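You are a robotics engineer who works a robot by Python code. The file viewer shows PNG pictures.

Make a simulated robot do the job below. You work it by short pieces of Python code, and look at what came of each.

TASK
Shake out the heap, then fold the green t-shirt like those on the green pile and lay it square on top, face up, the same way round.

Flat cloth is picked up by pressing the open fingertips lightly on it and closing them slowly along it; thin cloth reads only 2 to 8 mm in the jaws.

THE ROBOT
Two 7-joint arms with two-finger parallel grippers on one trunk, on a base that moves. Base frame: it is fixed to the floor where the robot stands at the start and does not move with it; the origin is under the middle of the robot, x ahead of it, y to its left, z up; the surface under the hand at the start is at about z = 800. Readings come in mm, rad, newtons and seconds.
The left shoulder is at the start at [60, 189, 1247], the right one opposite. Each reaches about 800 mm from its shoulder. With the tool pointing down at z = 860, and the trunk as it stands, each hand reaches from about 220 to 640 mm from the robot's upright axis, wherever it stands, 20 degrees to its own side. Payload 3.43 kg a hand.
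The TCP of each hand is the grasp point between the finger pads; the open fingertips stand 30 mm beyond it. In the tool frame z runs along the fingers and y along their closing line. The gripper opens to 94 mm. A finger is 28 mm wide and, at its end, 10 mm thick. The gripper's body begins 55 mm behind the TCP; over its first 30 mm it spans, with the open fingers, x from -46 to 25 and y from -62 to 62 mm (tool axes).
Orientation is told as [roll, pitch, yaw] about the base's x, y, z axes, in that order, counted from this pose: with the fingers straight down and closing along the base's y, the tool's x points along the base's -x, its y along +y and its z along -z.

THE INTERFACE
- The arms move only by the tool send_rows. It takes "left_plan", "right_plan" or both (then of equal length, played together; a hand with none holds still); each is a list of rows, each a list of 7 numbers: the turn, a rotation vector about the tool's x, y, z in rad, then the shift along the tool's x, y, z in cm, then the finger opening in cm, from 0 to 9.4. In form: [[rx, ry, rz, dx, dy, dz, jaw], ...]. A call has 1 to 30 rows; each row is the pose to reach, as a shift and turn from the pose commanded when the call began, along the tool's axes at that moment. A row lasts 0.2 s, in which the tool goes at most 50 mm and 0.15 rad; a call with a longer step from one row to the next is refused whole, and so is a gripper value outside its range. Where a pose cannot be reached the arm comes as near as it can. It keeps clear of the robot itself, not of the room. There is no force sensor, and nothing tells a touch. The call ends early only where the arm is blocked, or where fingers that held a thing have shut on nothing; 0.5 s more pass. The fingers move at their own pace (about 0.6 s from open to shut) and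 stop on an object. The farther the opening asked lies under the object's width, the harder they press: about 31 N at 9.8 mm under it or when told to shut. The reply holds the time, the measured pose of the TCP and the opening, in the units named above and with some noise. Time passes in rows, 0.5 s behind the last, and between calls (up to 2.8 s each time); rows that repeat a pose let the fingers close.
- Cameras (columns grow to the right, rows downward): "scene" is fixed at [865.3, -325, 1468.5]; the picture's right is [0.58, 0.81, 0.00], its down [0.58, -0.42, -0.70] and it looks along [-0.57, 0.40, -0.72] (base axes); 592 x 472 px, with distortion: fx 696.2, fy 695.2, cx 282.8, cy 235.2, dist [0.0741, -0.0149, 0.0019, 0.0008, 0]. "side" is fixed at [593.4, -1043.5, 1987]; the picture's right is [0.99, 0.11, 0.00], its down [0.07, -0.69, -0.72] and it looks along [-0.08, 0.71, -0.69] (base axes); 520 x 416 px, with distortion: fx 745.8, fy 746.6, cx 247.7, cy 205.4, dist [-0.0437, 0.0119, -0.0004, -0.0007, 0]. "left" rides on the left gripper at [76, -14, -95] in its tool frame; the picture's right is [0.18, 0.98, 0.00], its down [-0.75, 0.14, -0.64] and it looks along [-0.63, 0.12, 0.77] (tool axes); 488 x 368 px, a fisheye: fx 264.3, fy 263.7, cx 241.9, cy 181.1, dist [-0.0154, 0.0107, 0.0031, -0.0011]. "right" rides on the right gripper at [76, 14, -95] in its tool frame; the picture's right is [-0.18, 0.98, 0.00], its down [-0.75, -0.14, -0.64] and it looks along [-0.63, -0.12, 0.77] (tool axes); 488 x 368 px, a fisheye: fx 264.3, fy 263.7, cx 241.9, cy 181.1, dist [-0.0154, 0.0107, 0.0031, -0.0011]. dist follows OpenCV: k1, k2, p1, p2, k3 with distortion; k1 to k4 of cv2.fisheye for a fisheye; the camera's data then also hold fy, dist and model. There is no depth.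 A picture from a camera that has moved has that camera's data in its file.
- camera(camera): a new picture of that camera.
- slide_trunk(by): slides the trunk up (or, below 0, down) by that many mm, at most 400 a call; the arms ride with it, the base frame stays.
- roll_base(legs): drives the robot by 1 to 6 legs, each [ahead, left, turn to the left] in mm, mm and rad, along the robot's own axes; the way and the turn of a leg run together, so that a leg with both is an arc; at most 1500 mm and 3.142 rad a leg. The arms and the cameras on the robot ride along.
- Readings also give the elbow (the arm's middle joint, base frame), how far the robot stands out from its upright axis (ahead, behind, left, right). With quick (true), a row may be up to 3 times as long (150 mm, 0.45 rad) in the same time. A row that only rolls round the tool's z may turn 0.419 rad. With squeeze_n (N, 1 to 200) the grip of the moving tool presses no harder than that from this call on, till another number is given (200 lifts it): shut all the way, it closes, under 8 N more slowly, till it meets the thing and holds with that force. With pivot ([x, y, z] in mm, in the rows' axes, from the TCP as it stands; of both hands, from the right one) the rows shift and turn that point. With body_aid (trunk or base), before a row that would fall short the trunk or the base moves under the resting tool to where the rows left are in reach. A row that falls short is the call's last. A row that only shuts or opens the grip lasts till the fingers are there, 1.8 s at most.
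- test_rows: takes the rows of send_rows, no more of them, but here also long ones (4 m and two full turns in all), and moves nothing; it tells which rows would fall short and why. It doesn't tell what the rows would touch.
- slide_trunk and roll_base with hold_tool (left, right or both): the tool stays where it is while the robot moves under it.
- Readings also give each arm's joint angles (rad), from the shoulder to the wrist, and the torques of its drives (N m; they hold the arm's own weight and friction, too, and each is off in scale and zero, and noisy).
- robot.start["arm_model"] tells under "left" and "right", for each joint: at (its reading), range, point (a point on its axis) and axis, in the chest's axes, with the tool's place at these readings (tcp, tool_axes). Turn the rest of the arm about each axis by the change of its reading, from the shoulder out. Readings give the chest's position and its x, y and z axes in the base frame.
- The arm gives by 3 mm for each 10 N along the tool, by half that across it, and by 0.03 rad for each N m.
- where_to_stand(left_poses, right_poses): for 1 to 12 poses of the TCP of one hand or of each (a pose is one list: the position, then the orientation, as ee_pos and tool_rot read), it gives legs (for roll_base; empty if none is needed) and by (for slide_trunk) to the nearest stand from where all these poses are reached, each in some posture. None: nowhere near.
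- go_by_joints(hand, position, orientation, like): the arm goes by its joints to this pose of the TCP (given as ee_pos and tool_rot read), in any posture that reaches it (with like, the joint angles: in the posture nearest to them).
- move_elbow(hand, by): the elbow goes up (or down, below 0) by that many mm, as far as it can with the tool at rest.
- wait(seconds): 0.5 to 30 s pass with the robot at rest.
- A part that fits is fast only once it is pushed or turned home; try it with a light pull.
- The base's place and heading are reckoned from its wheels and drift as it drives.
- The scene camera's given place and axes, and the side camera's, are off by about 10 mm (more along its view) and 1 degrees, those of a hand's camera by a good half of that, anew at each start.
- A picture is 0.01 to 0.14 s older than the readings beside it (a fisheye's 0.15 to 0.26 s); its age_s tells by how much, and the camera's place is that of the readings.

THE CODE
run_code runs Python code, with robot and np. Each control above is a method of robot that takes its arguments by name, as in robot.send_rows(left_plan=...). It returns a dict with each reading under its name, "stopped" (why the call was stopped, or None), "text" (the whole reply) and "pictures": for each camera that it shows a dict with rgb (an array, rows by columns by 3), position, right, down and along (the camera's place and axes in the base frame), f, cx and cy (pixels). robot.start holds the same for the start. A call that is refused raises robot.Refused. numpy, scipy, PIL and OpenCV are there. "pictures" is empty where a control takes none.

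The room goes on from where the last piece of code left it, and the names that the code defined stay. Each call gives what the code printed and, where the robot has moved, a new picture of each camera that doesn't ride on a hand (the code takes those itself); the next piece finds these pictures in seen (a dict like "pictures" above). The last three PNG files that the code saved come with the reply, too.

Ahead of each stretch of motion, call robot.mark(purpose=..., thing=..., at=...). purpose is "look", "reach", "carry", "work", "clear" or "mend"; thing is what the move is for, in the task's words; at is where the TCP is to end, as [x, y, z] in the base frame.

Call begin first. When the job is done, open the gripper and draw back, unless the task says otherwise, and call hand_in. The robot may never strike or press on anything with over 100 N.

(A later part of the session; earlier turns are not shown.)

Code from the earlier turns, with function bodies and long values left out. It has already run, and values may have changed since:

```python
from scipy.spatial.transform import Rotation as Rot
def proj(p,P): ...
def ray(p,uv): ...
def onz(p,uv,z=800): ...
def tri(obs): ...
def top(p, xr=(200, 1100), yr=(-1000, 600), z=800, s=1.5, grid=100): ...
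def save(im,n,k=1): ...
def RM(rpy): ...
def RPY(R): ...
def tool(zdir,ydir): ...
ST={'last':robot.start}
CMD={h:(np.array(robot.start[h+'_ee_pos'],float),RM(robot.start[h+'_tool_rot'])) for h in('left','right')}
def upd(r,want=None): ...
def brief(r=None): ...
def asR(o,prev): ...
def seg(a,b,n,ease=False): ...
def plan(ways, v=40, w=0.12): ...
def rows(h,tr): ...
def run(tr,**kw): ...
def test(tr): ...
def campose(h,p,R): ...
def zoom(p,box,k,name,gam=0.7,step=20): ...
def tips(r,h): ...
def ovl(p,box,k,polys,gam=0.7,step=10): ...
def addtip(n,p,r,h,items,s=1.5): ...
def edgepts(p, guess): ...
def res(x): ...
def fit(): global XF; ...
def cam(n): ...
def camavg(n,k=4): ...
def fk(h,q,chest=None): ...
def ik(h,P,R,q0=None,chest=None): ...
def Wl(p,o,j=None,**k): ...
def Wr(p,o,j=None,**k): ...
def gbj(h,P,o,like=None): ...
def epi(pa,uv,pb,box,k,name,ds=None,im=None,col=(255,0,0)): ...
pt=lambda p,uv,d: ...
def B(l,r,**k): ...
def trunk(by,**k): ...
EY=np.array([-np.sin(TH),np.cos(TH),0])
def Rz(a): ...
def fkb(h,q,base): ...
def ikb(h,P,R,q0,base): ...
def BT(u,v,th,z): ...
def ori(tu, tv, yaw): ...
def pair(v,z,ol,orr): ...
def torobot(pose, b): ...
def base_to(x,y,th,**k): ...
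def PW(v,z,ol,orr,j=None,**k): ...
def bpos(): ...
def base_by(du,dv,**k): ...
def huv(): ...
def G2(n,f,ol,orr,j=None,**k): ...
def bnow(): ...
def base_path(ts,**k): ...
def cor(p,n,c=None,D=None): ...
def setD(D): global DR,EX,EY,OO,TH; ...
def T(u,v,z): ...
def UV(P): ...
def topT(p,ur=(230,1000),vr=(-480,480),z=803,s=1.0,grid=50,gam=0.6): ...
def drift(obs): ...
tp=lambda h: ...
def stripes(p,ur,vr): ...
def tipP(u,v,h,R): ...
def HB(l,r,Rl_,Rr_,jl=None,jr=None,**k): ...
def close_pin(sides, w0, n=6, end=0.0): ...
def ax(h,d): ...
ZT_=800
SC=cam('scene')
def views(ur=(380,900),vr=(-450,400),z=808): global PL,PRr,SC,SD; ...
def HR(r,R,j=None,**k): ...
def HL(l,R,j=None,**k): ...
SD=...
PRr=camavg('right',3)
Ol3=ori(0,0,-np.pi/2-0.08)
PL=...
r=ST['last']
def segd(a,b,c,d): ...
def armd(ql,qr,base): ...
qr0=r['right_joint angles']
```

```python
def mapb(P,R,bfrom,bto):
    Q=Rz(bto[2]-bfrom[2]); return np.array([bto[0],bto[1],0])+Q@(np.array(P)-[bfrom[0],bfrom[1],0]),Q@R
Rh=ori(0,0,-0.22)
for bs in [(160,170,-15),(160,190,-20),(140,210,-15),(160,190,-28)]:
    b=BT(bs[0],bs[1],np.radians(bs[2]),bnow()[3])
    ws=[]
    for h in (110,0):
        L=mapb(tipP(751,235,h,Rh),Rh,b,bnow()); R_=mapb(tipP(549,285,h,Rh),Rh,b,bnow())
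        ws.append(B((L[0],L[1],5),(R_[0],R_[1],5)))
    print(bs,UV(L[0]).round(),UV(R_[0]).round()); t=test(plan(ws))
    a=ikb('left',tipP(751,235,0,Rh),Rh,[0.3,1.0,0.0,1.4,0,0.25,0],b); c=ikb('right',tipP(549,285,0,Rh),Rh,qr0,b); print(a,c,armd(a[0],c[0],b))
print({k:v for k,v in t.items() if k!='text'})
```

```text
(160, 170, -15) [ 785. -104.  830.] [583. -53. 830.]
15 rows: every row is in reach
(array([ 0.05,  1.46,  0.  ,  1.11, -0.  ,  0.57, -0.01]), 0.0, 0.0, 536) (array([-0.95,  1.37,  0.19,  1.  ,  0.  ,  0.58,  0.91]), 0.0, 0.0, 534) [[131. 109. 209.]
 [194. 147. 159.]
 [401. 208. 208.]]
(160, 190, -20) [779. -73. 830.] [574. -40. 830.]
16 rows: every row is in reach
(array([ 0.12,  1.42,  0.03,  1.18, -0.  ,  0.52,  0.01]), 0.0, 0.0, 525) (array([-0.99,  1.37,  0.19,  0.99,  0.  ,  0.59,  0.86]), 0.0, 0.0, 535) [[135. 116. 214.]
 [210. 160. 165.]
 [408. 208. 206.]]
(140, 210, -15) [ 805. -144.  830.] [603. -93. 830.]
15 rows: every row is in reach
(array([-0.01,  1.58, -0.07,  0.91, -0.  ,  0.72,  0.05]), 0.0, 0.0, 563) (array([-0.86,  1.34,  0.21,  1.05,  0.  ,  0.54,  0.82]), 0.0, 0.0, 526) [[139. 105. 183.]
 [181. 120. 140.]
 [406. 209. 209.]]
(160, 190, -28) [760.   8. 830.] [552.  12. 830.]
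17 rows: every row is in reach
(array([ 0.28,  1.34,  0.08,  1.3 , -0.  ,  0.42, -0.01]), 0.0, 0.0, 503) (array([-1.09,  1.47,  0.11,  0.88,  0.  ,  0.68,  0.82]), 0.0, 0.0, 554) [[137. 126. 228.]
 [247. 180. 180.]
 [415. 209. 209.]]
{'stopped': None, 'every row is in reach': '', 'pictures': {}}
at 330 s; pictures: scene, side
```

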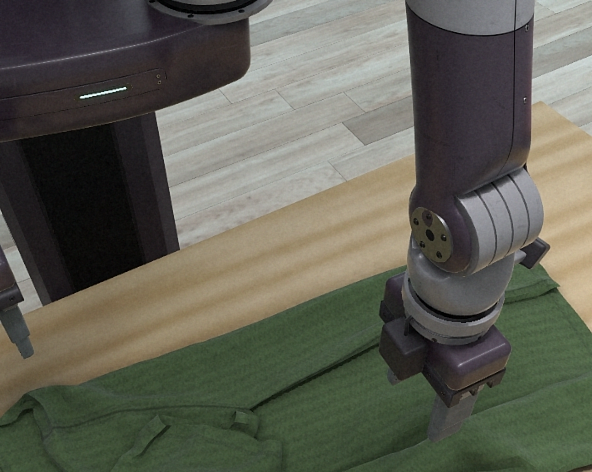

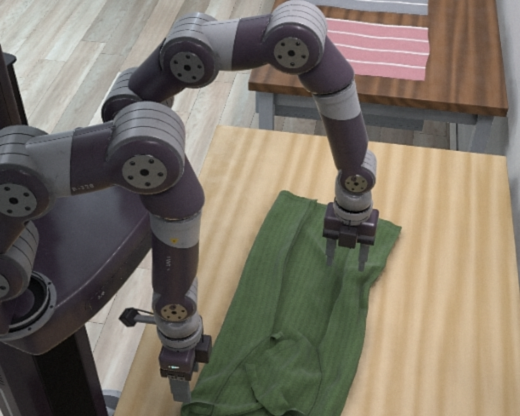

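```python
S2=BT(160,178,np.radians(-20),bnow()[3])
Lh=mapb(tipP(751,235,110,Rh),Rh,S2,bnow()); Rh_=mapb(tipP(549,285,110,Rh),Rh,S2,bnow())
print(UV(Lh[0]).round(),UV(Rh_[0]).round())
Rm=ori(0,0,-0.05)
w1=B((tipP(715,-25,125,ori(0,0,-1.1)),ori(0,0,-1.1),5),(tipP(480,-245,150,Rm),Rm,5))
w2=B((Lh[0],Lh[1],5),(Rh_[0],Rh_[1],5))
t=test(plan([w1,w2],w=0.14))
robot.mark(purpose='reach',thing='green t-shirt hem corners',at=[float(x) for x in tipP(549,285,110,Rh)])
if 'every row' in t['text']:
    r=run(plan([w1],w=0.14)); huv()
    PSH=camavg('right',4)
    save(np.rot90(zoom(PSH,(0,0,488,260),2,None,0.55),2).copy(),'a')
    save(topT(PSH,ur=(380,800),vr=(-520,-150),z=806,s=0.5),'b')
```

```text
[778. -61. 940.] [573. -28. 940.]
11 rows: every row is in reach
L [715. -25. 936.] R [ 480. -245.  961.] base [ 193.84 -166.8    -0.27] w 49.9 50.2
at 332 s; pictures: scene, side, a.png, b.png
```

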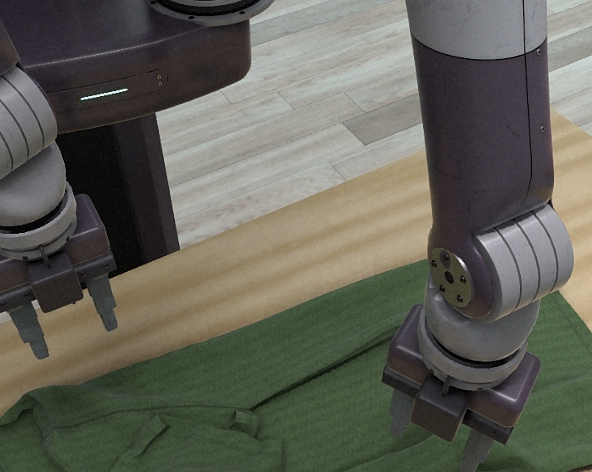

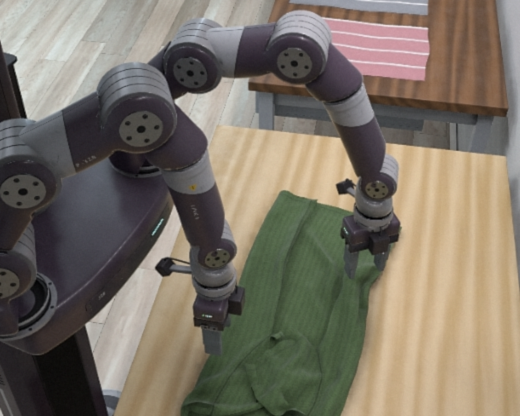

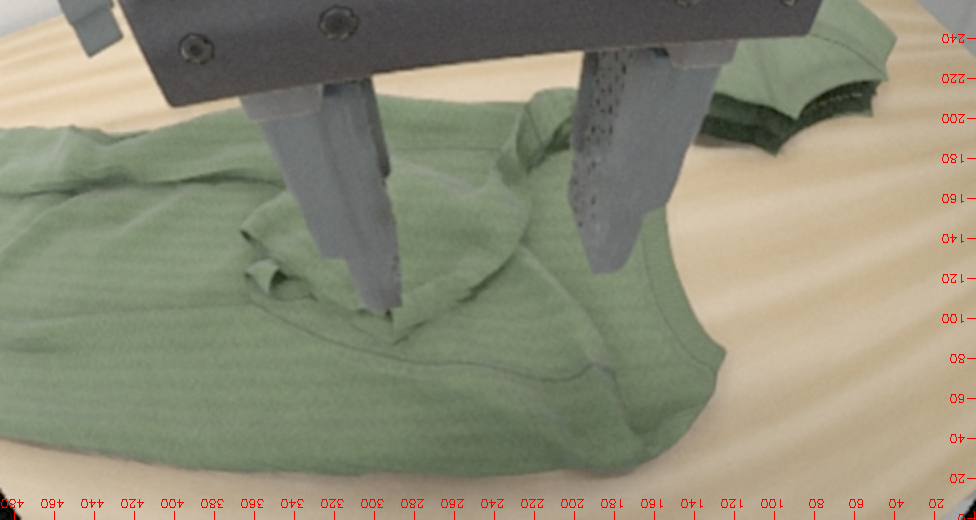

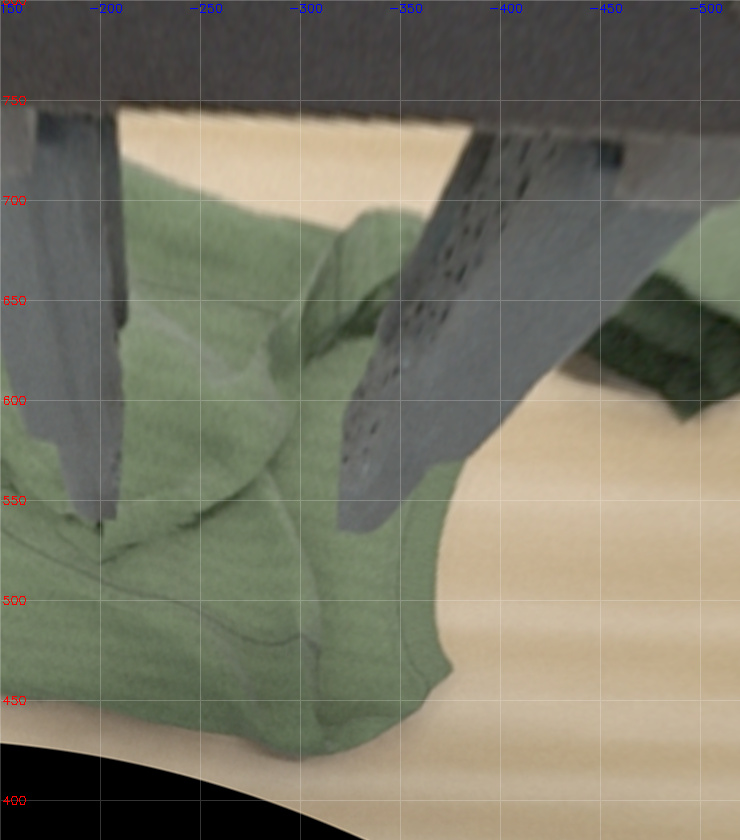

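```python
robot.mark(purpose='reach',thing='green t-shirt hem corners',at=[float(x) for x in tipP(549,285,110,Rh)])
r=run(plan([w2],w=0.14)); huv()
if not r['stopped'] and np.linalg.norm(CMD['right'][0]-Rh_[0])<5 and np.linalg.norm(CMD['left'][0]-Lh[0])<5:
    r=base_to(*S2[:3]); huv(); brief()
    views(ur=(400,900),vr=(-350,450))
```

```text
L [778. -61. 921.] R [573. -28. 921.] base [ 193.84 -166.8    -0.27] w 49.9 50.2
L [749. 228. 921.] R [547. 280. 921.] base [157.16 177.14  -0.36] w 49.9 50.2
t 337.3 stopped None
  left [778.8, 157.1, 938.5] [-0.001, 0.001, -0.312] w 49.9 q [0.147, 0.925, 0.401, 1.176, 0.002, 0.639, -0.019]
  right [582.1, 225.7, 939.3] [-0.003, 0.003, -0.309] w 50.2 q [-1.012, 1.063, 0.227, 1.148, -0.002, 0.707, 0.881]
  base [182.4, 150.3, -0.443] chest [187.3, 151.3, 1241.4]
at 337 s; pictures: scene, side, z2.png, z1.png, z3.png
```

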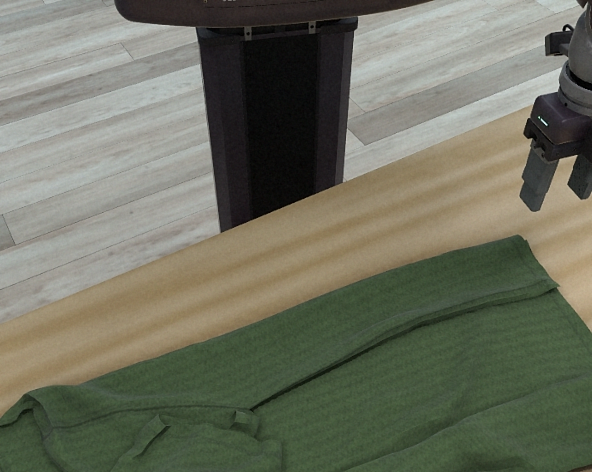

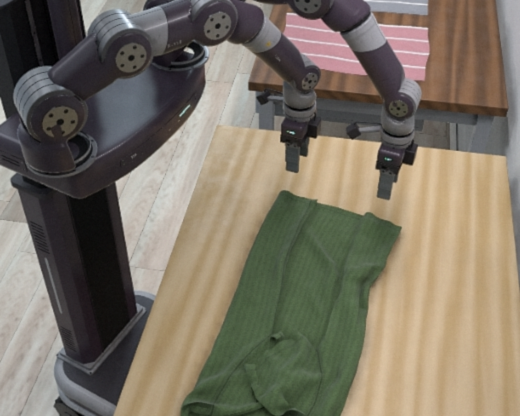

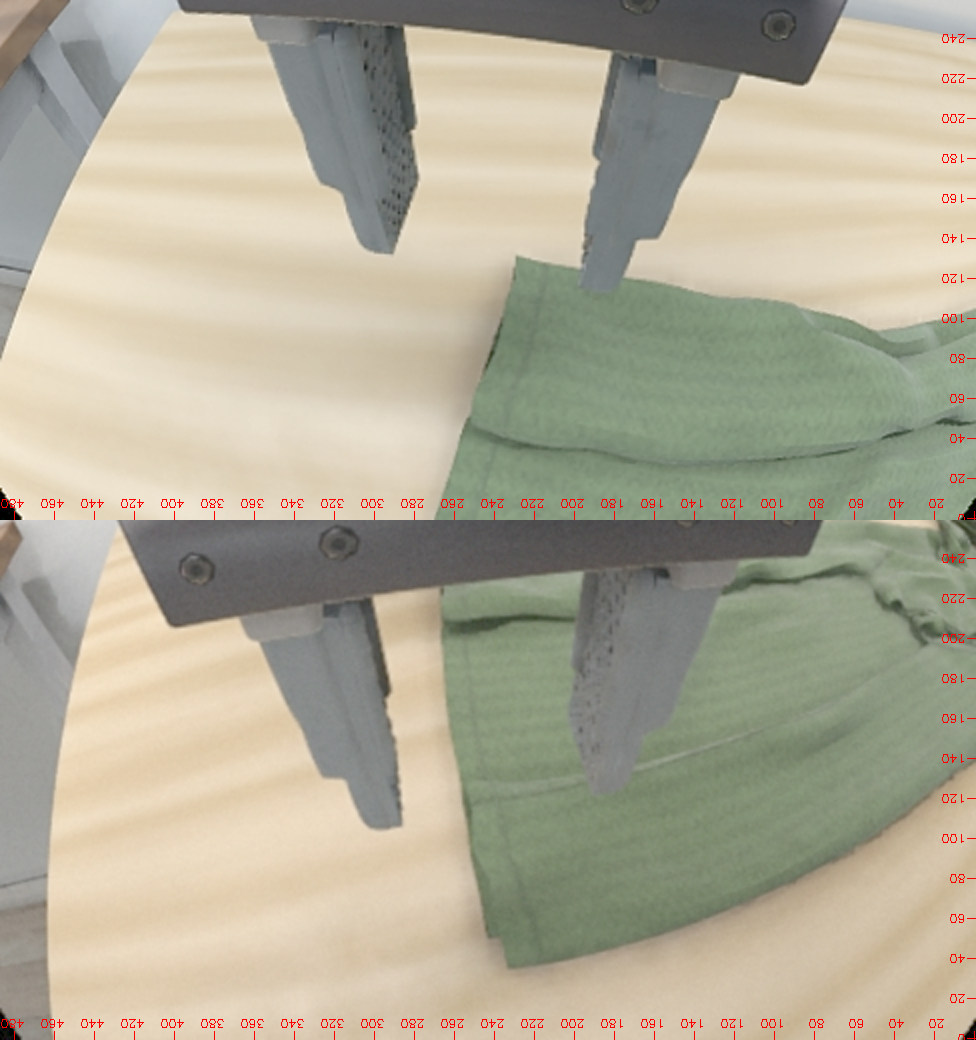

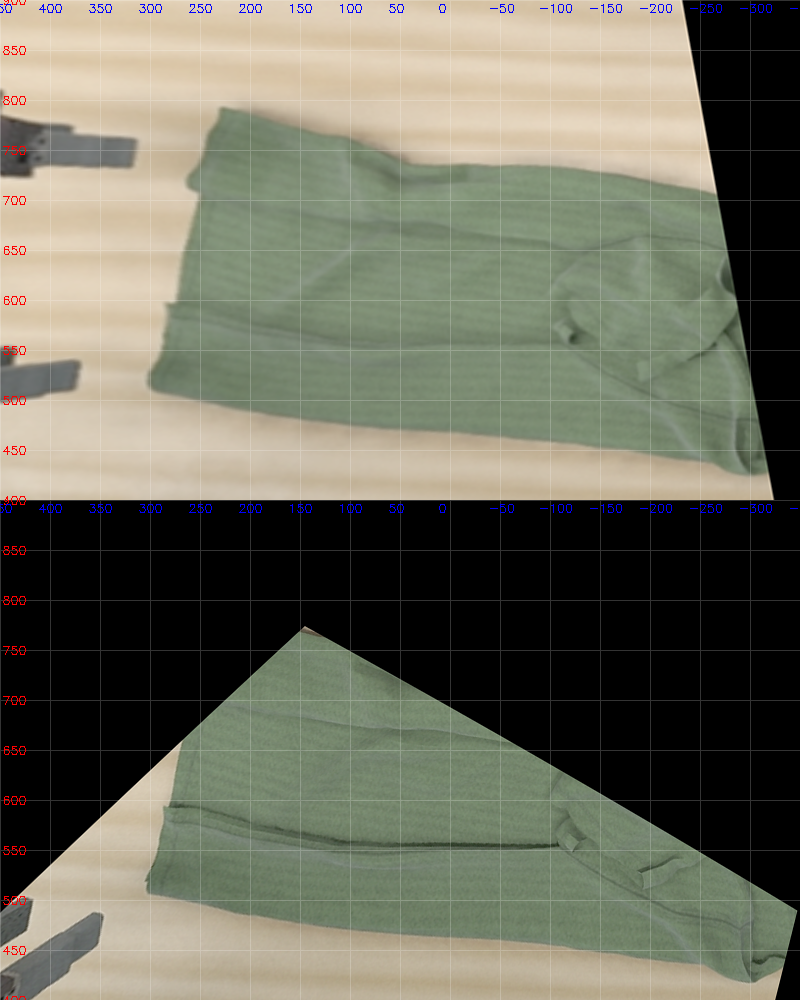

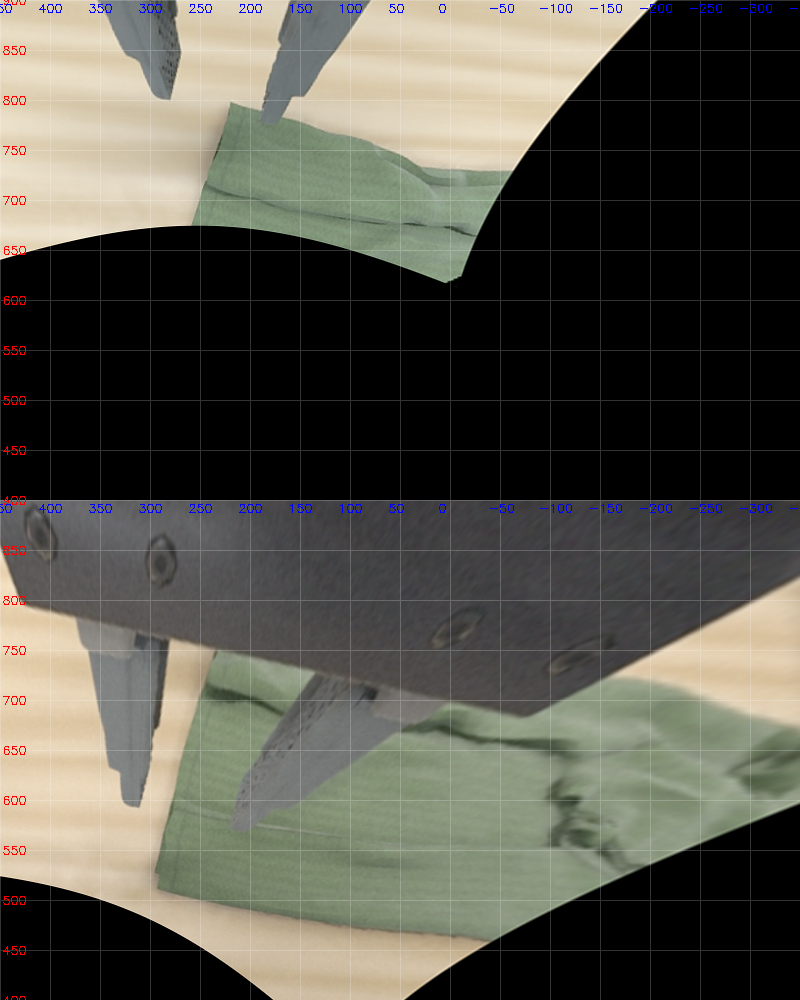

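```python
def pinpose(pin,yaw,sgn,w,hp,ho,tmax=0.16,tu=0.0):
    # pin: (u,v) of the inner face of the still finger; sgn: +1 if the moving finger is on the +y side (yaw 0: +v); w in mm
    t=min(np.arcsin((hp-ho)/(w+10)),tmax)
    R0=ori(0,0,yaw)@Rot.from_rotvec([0,tu,0]).as_matrix()
    Rs=[R0@Rot.from_rotvec([s*t,0,0]).as_matrix() for s in(1,-1)]
    R=min(Rs,key=lambda M:(sgn*M[:,1])[2])
    tip=T(pin[0],pin[1],ZT_+hp)+sgn*R[:,1]*w/2
    return tip-30*R[:,2],R
def pinclose(cfg,n=7,wend=11):
    tr={h:[] for h in cfg}
    for h,c in cfg.items():
        for i in range(1,n+1):
            w=c['w']+(wend-c['w'])*i/n; p,R=pinpose(c['pin'],c['yaw'],c['sgn'],w,c['hp'],c['ho'],tu=c.get('tu',0)); tr[h].append((p,R,w/10))
        tr[h]+=[(p,R,0.0)]*2
    return tr
def pinw(c,dz=0):
    p,R=pinpose(c['pin'],c['yaw'],c['sgn'],c['w'],c['hp'],c['ho'],tu=c.get('tu',0)); return (p+[0,0,dz],R,c['w']/10)
CF={'left':dict(pin=(744,203),yaw=-0.26,sgn=1,w=40,hp=3.5,ho=0.5),'right':dict(pin=(543,254),yaw=-0.19,sgn=1,w=40,hp=2,ho=-1)}
tr=plan([B(pinw(CF['left'],25),pinw(CF['right'],25),v=30),B(pinw(CF['left']),pinw(CF['right']),v=8)])
t=test(tr)
robot.mark(purpose='reach',thing='green t-shirt hem corners',at=[float(x) for x in pinw(CF['right'])[0]])
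if 'every row' in t['text']:
    r=run(tr); huv(); brief(); print([ (np.array(r[h+'_ee_pos'])-pinw(CF[h])[0]).round(1) for h in CF])
    views(ur=(400,900),vr=(-350,450))
```

```text
7 rows: every row is in reach
L [749. 223. 813.] R [547. 274. 812.] base [157.16 177.14  -0.36] w 39.8 40.1
t 339.1 stopped None
  left [779.0, 153.1, 835.2] [-0.068, 0.004, -0.339] w 39.8 q [0.166, 1.244, 0.377, 0.951, 0.124, 0.579, -0.168]
  right [580.6, 221.1, 830.4] [-0.065, 0.005, -0.269] w 40.1 q [-1.019, 1.415, 0.183, 0.876, -0.059, 0.717, 0.892]
  base [182.4, 150.3, -0.443] chest [185.8, 151.8, 1241.7]
[array([2.3, 5.4, 3. ]), array([ 1.4,  5.4, -0.3])]
at 339 s; pictures: scene, side, z2.png, z1.png, z3.png
```

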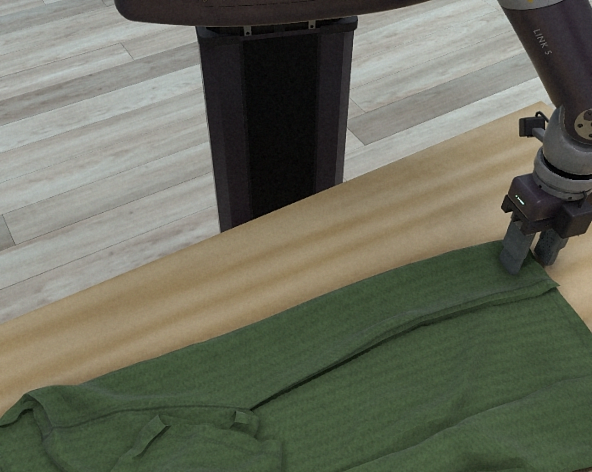

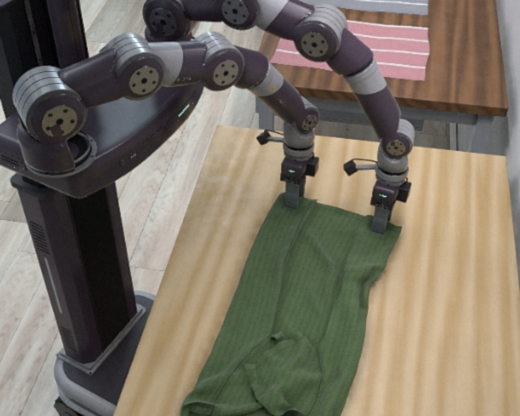

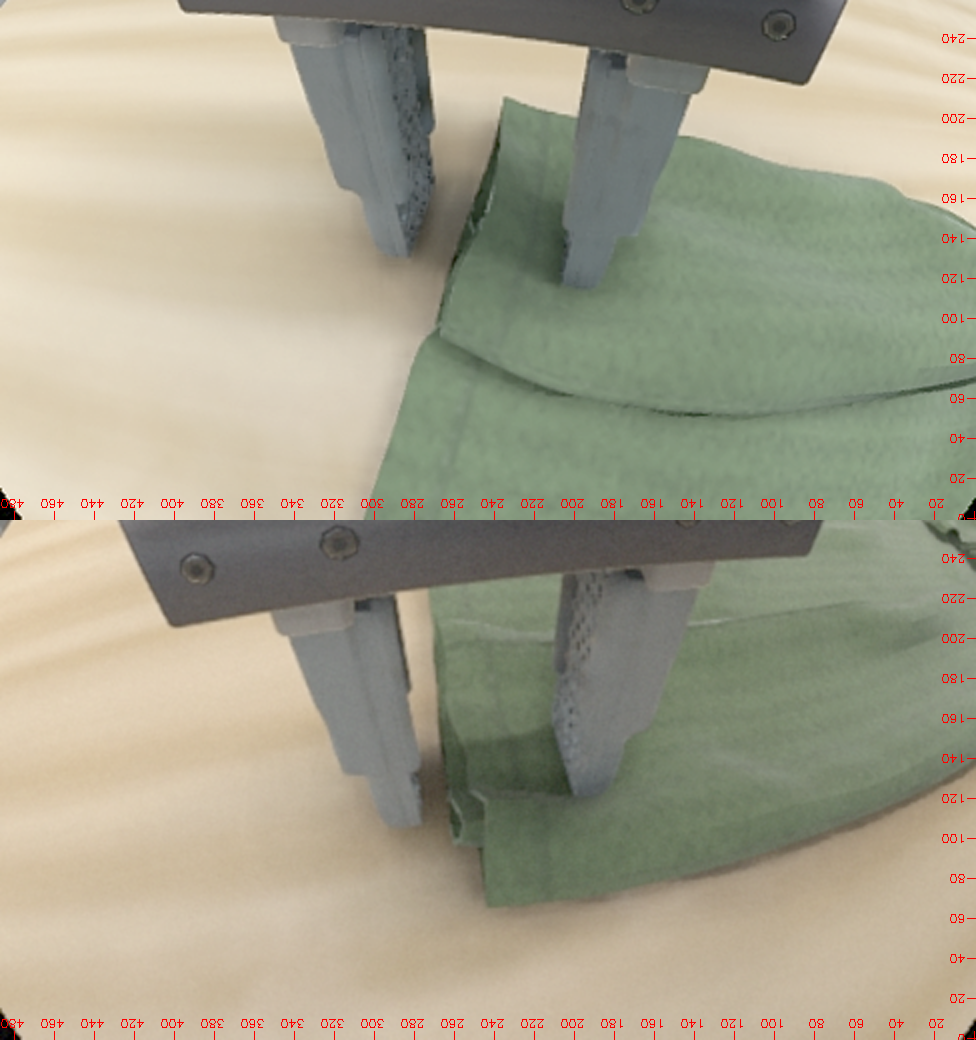

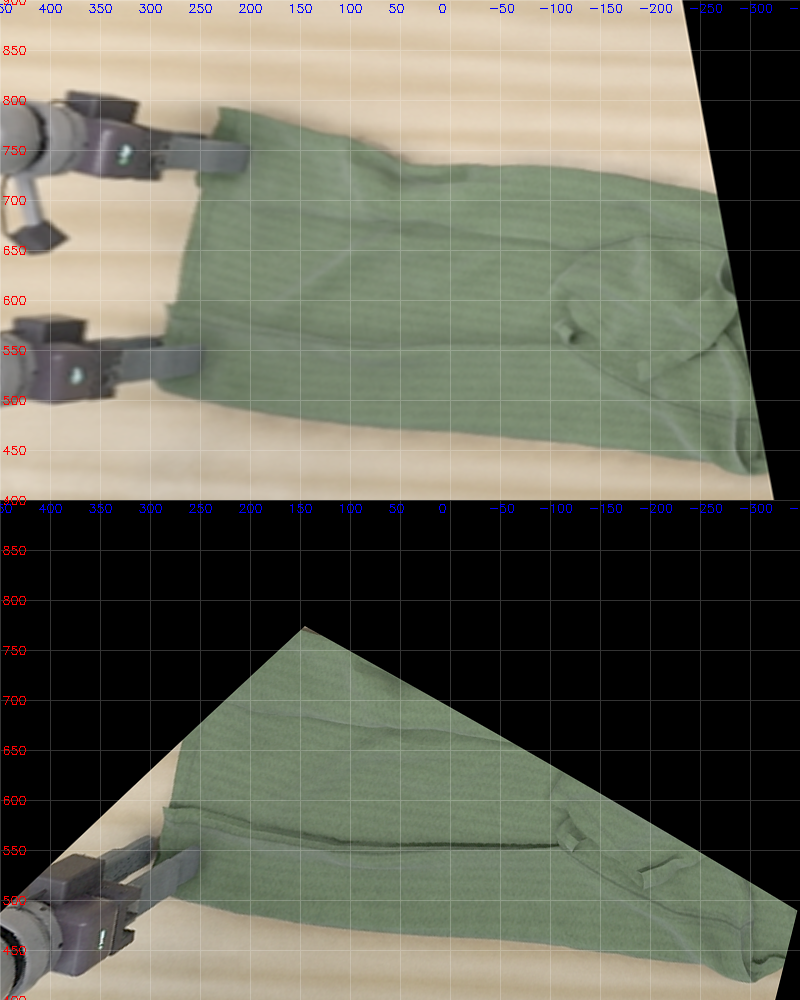

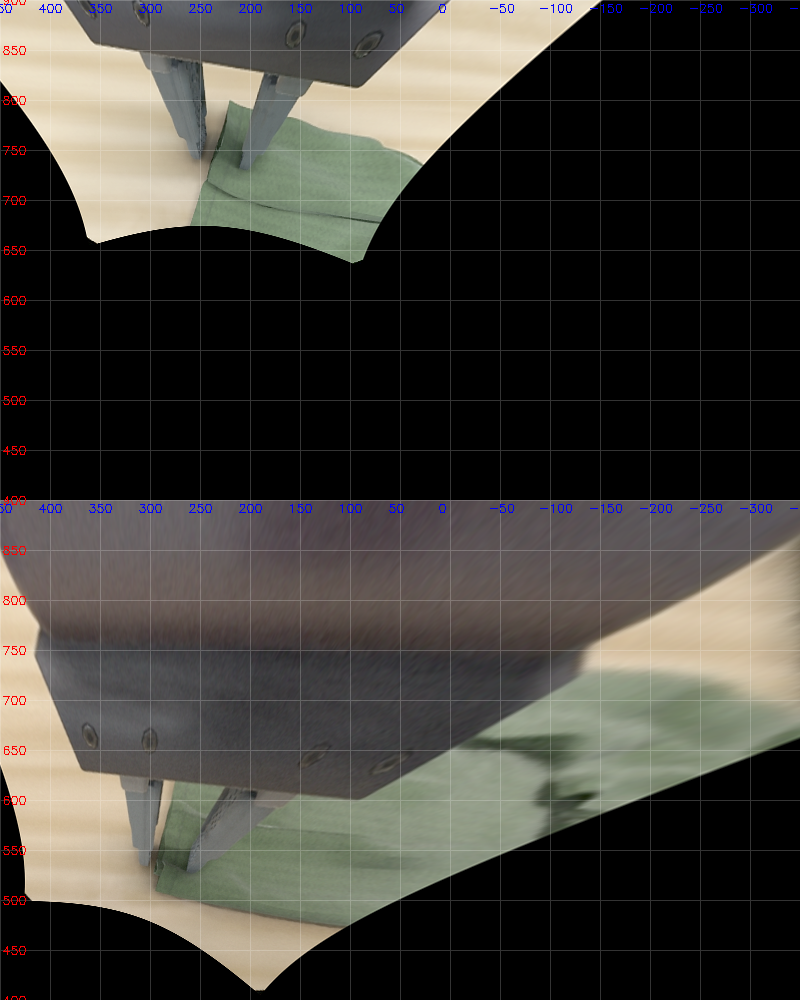

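```python
c0={h:dict(CF[h]) for h in CF}
CF['left'].update(pin=(742,195),hp=4.2,ho=1.2); CF['right'].update(pin=(542,250),hp=-0.5,ho=-3.5)
robot.mark(purpose='reach',thing='green t-shirt hem corners',at=[float(x) for x in pinw(CF['right'])[0]])
r=run(plan([B(pinw(c0['left'],9),pinw(c0['right'],5)),B(pinw(CF['left'],9),pinw(CF['right'],7)),B(pinw(CF['left']),pinw(CF['right']),v=6)]))
ex=[(np.array(r[h+'_ee_pos'])-pinw(CF[h])[0]).round(1) for h in CF]; print(ex)
if min(e[2] for e in ex)>0.6:
    r=run(pinclose(CF)); huv(); brief()
views(ur=(400,900),vr=(-350,450))
```

```text
[array([2.2, 6. , 2.5]), array([1.7, 5.3, 1. ])]
L [746. 208. 817.] R [543. 257. 810.] base [157.16 177.14  -0.36] w 4.3 4.7
t 347.7 stopped None
  left [773.2, 134.3, 835.8] [-0.15, 0.005, -0.344] w 4.3 q [0.161, 1.25, 0.38, 0.937, 0.262, 0.606, -0.281]
  right [576.6, 205.6, 829.3] [-0.148, 0.003, -0.271] w 4.7 q [-1.021, 1.429, 0.176, 0.867, -0.134, 0.785, 0.951]
  base [182.4, 150.3, -0.443] chest [185.9, 151.7, 1241.5]
at 348 s; pictures: scene, side, z2.png, z1.png, z3.png
```

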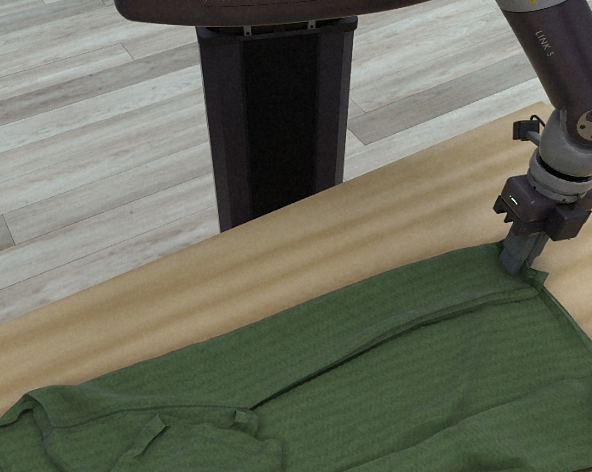

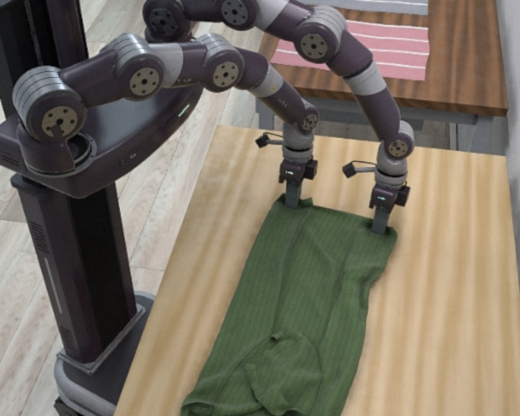

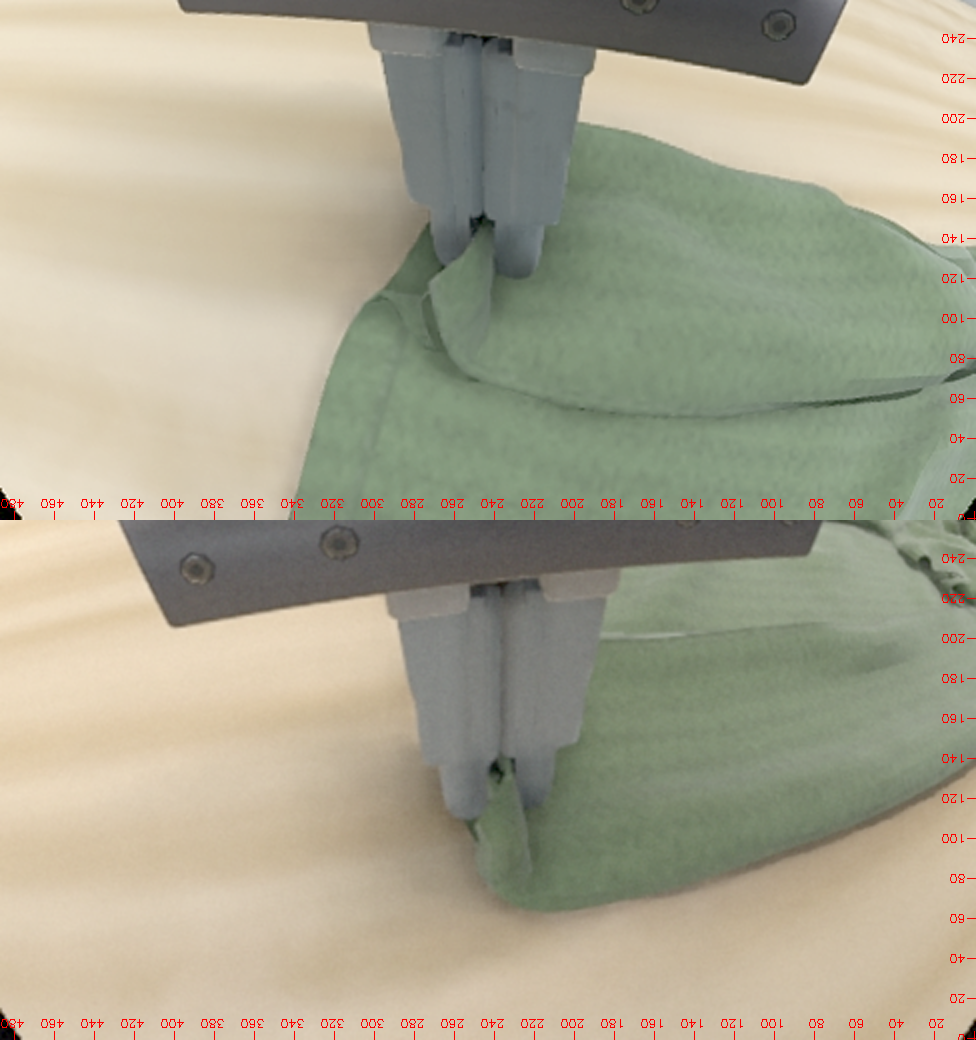

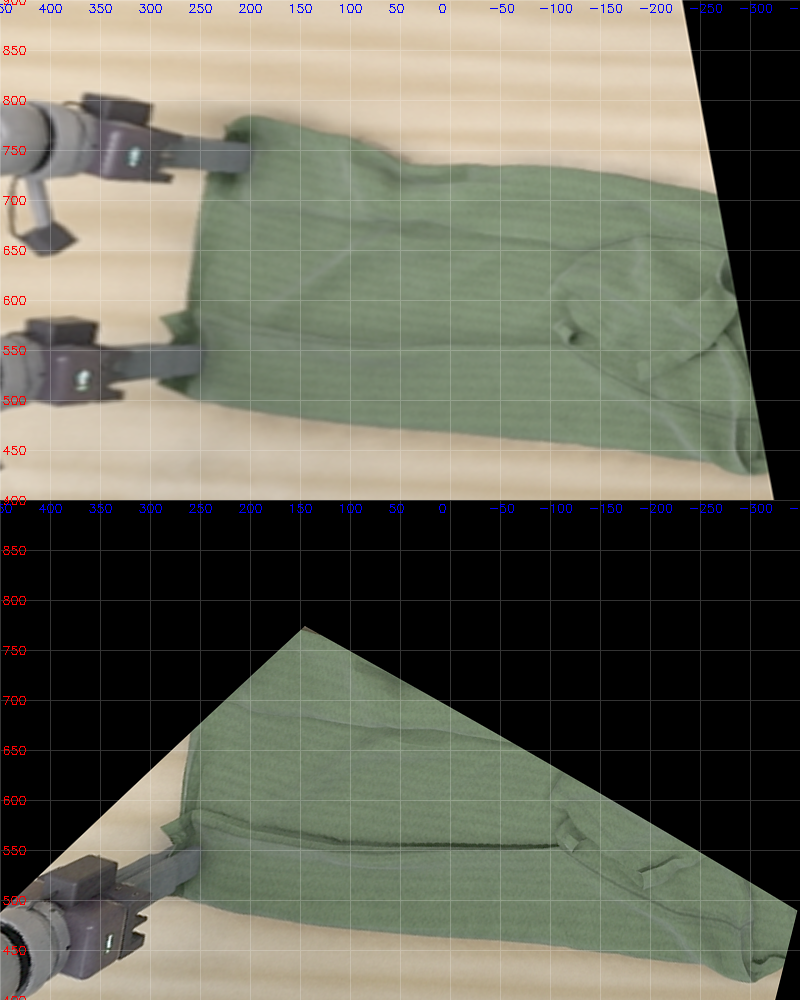

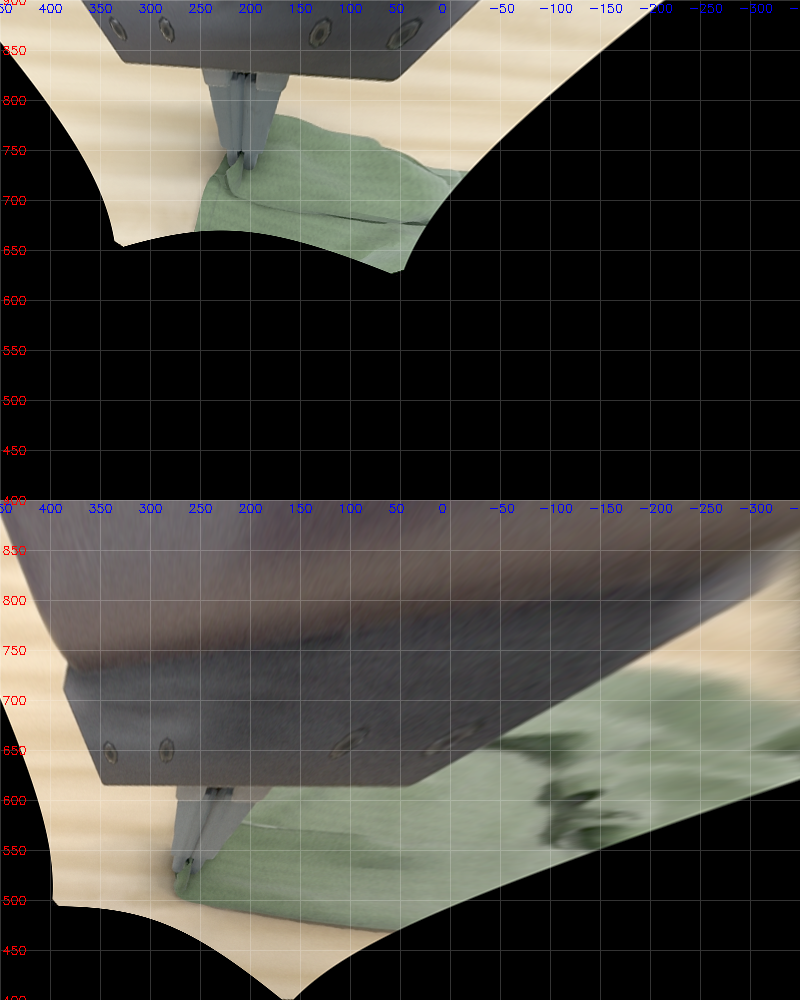

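```python
robot.mark(purpose='work',thing='green t-shirt hem (half fold)',at=[float(x) for x in CMD['right'][0]+[0,0,30]])
up={h:(CMD[h][0]+[0,0,30]-4*EY,CMD[h][1],0) for h in CMD}
r=run(plan([B(up['left'],up['right'],v=12)])); huv()
views(ur=(400,900),vr=(-350,450))
save(np.hstack([np.rot90(zoom(PL,(180,20,360,200),3,None,0.55),2),np.rot90(zoom(PRr,(150,20,330,200),3,None,0.55),2)]).copy(),'a')
```

```text
L [746. 204. 847.] R [543. 253. 840.] base [157.17 177.04  -0.36] w 4.0 4.6
at 349 s; pictures: scene, side, z1.png, z3.png, a.png
```

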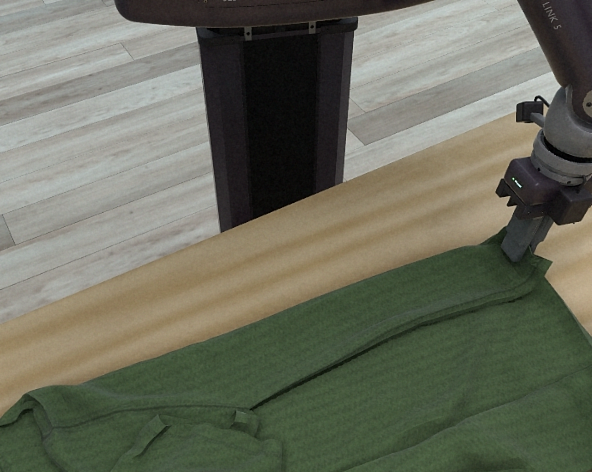

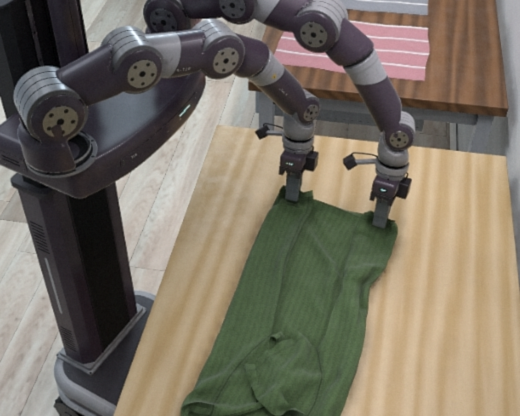

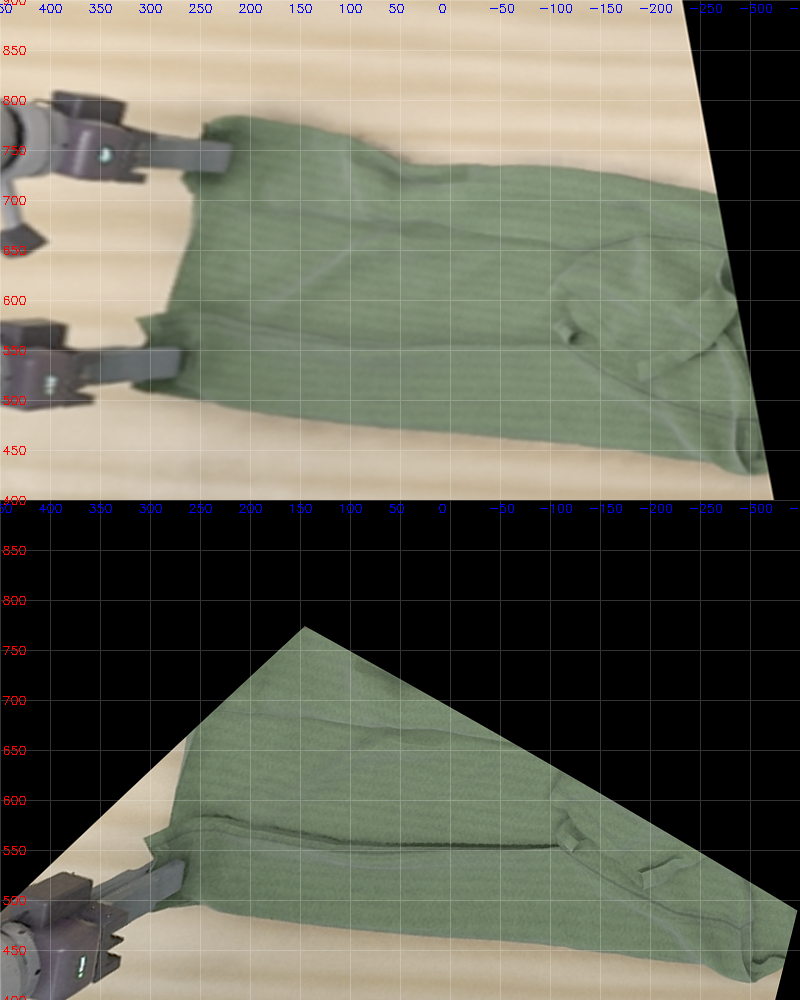

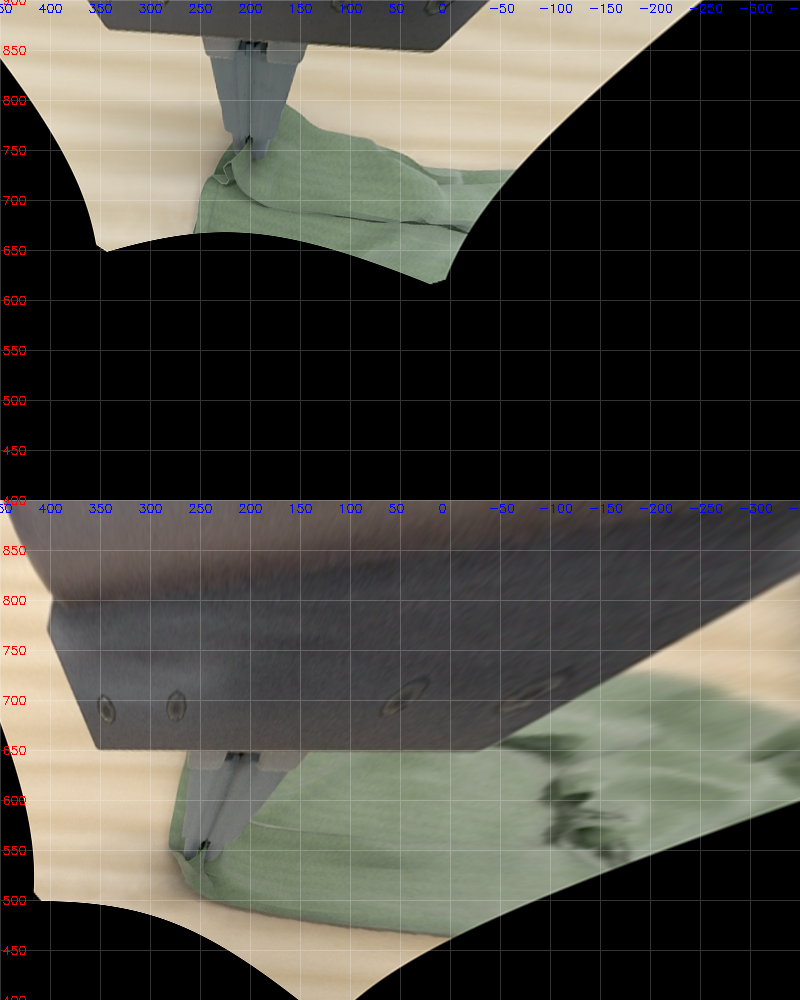

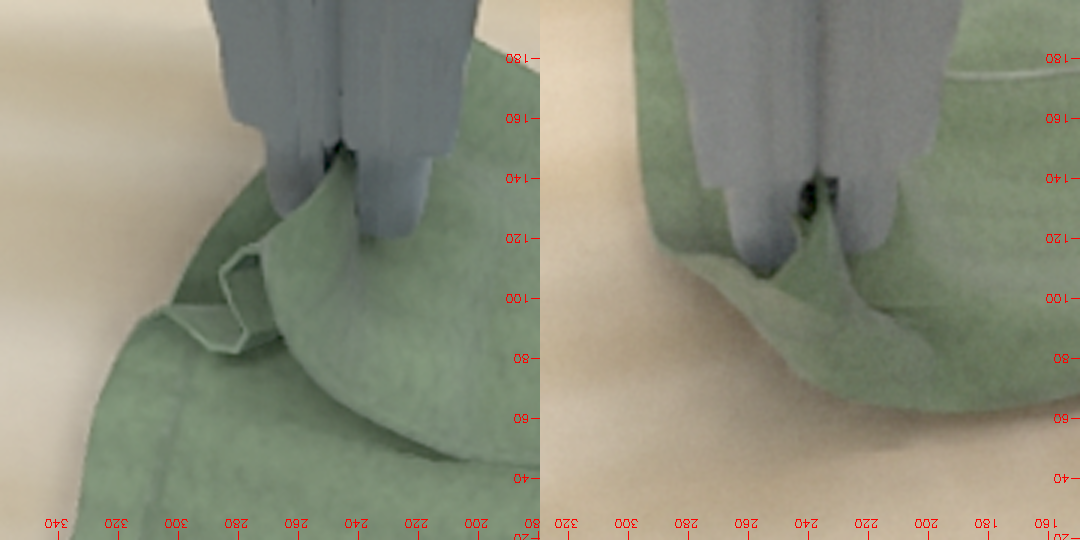

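```python
robot.mark(purpose='mend',thing='green t-shirt hem corners',at=[float(x) for x in pinw(CF['right'])[0]])
CF['left'].update(hp=7.5,ho=4.5); CF['right'].update(hp=2,ho=-1)
def pp(c,w,j=None,dz=0):
    p,R=pinpose(c['pin'],c['yaw'],c['sgn'],w,c['hp'],c['ho'],tmax=c.get('tmax',0.16),tu=c.get('tu',0)); return (p+[0,0,dz],R,w/10 if j is None else j)
ws=[B(pp(CF['left'],11,0),pp(CF['right'],11,0),v=12)]+[B(pp(CF['left'],w),pp(CF['right'],w)) for w in (16,24,32,40,44)]
CF['left'].update(w=44,hp=9,ho=-1.5,tmax=0.3); CF['right'].update(w=44,hp=3.5,ho=-7,tmax=0.3)
ws+=[B(pp(CF['left'],44),pp(CF['right'],44),n=3)]
r=run(plan(ws)); huv()
def tipsz(h):
    r=ST['last']; R=RM(r[h+'_tool_rot']); p=np.array(r[h+'_ee_pos'])+30*R[:,2]; w=r[h+'_width']
    return [round(float((p+R[:,1]*s)[2]-800),1) for s in(-w/2-10,-w/2,w/2,w/2+10)]
for h in CF: print(h,tipsz(h),(np.array(r[h+'_ee_pos'])-CMD[h][0]).round(1),r[h+'_tool_rot'],RPY(CMD[h][1]).round(3))
views(ur=(400,900),vr=(-350,450))
save(np.hstack([np.rot90(zoom(PL,(180,20,360,200),3,None,0.55),2),np.rot90(zoom(PRr,(150,20,330,200),3,None,0.55),2)]).copy(),'a')
```

```text
L [748. 218. 816.] R [546. 273. 810.] base [157.17 177.04  -0.36] w 43.4 43.4
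left [13.2, 11.4, 3.5, 1.6] [-0.2 -0.3  2.8] [-0.183, -0.009, -0.342] [-0.196  0.    -0.343]
right [7.7, 5.8, -2.5, -4.4] [1.6 5.9 2.5] [-0.192, 0.003, -0.269] [-0.196  0.    -0.273]
at 352 s; pictures: scene, side, z1.png, z3.png, a.png
```

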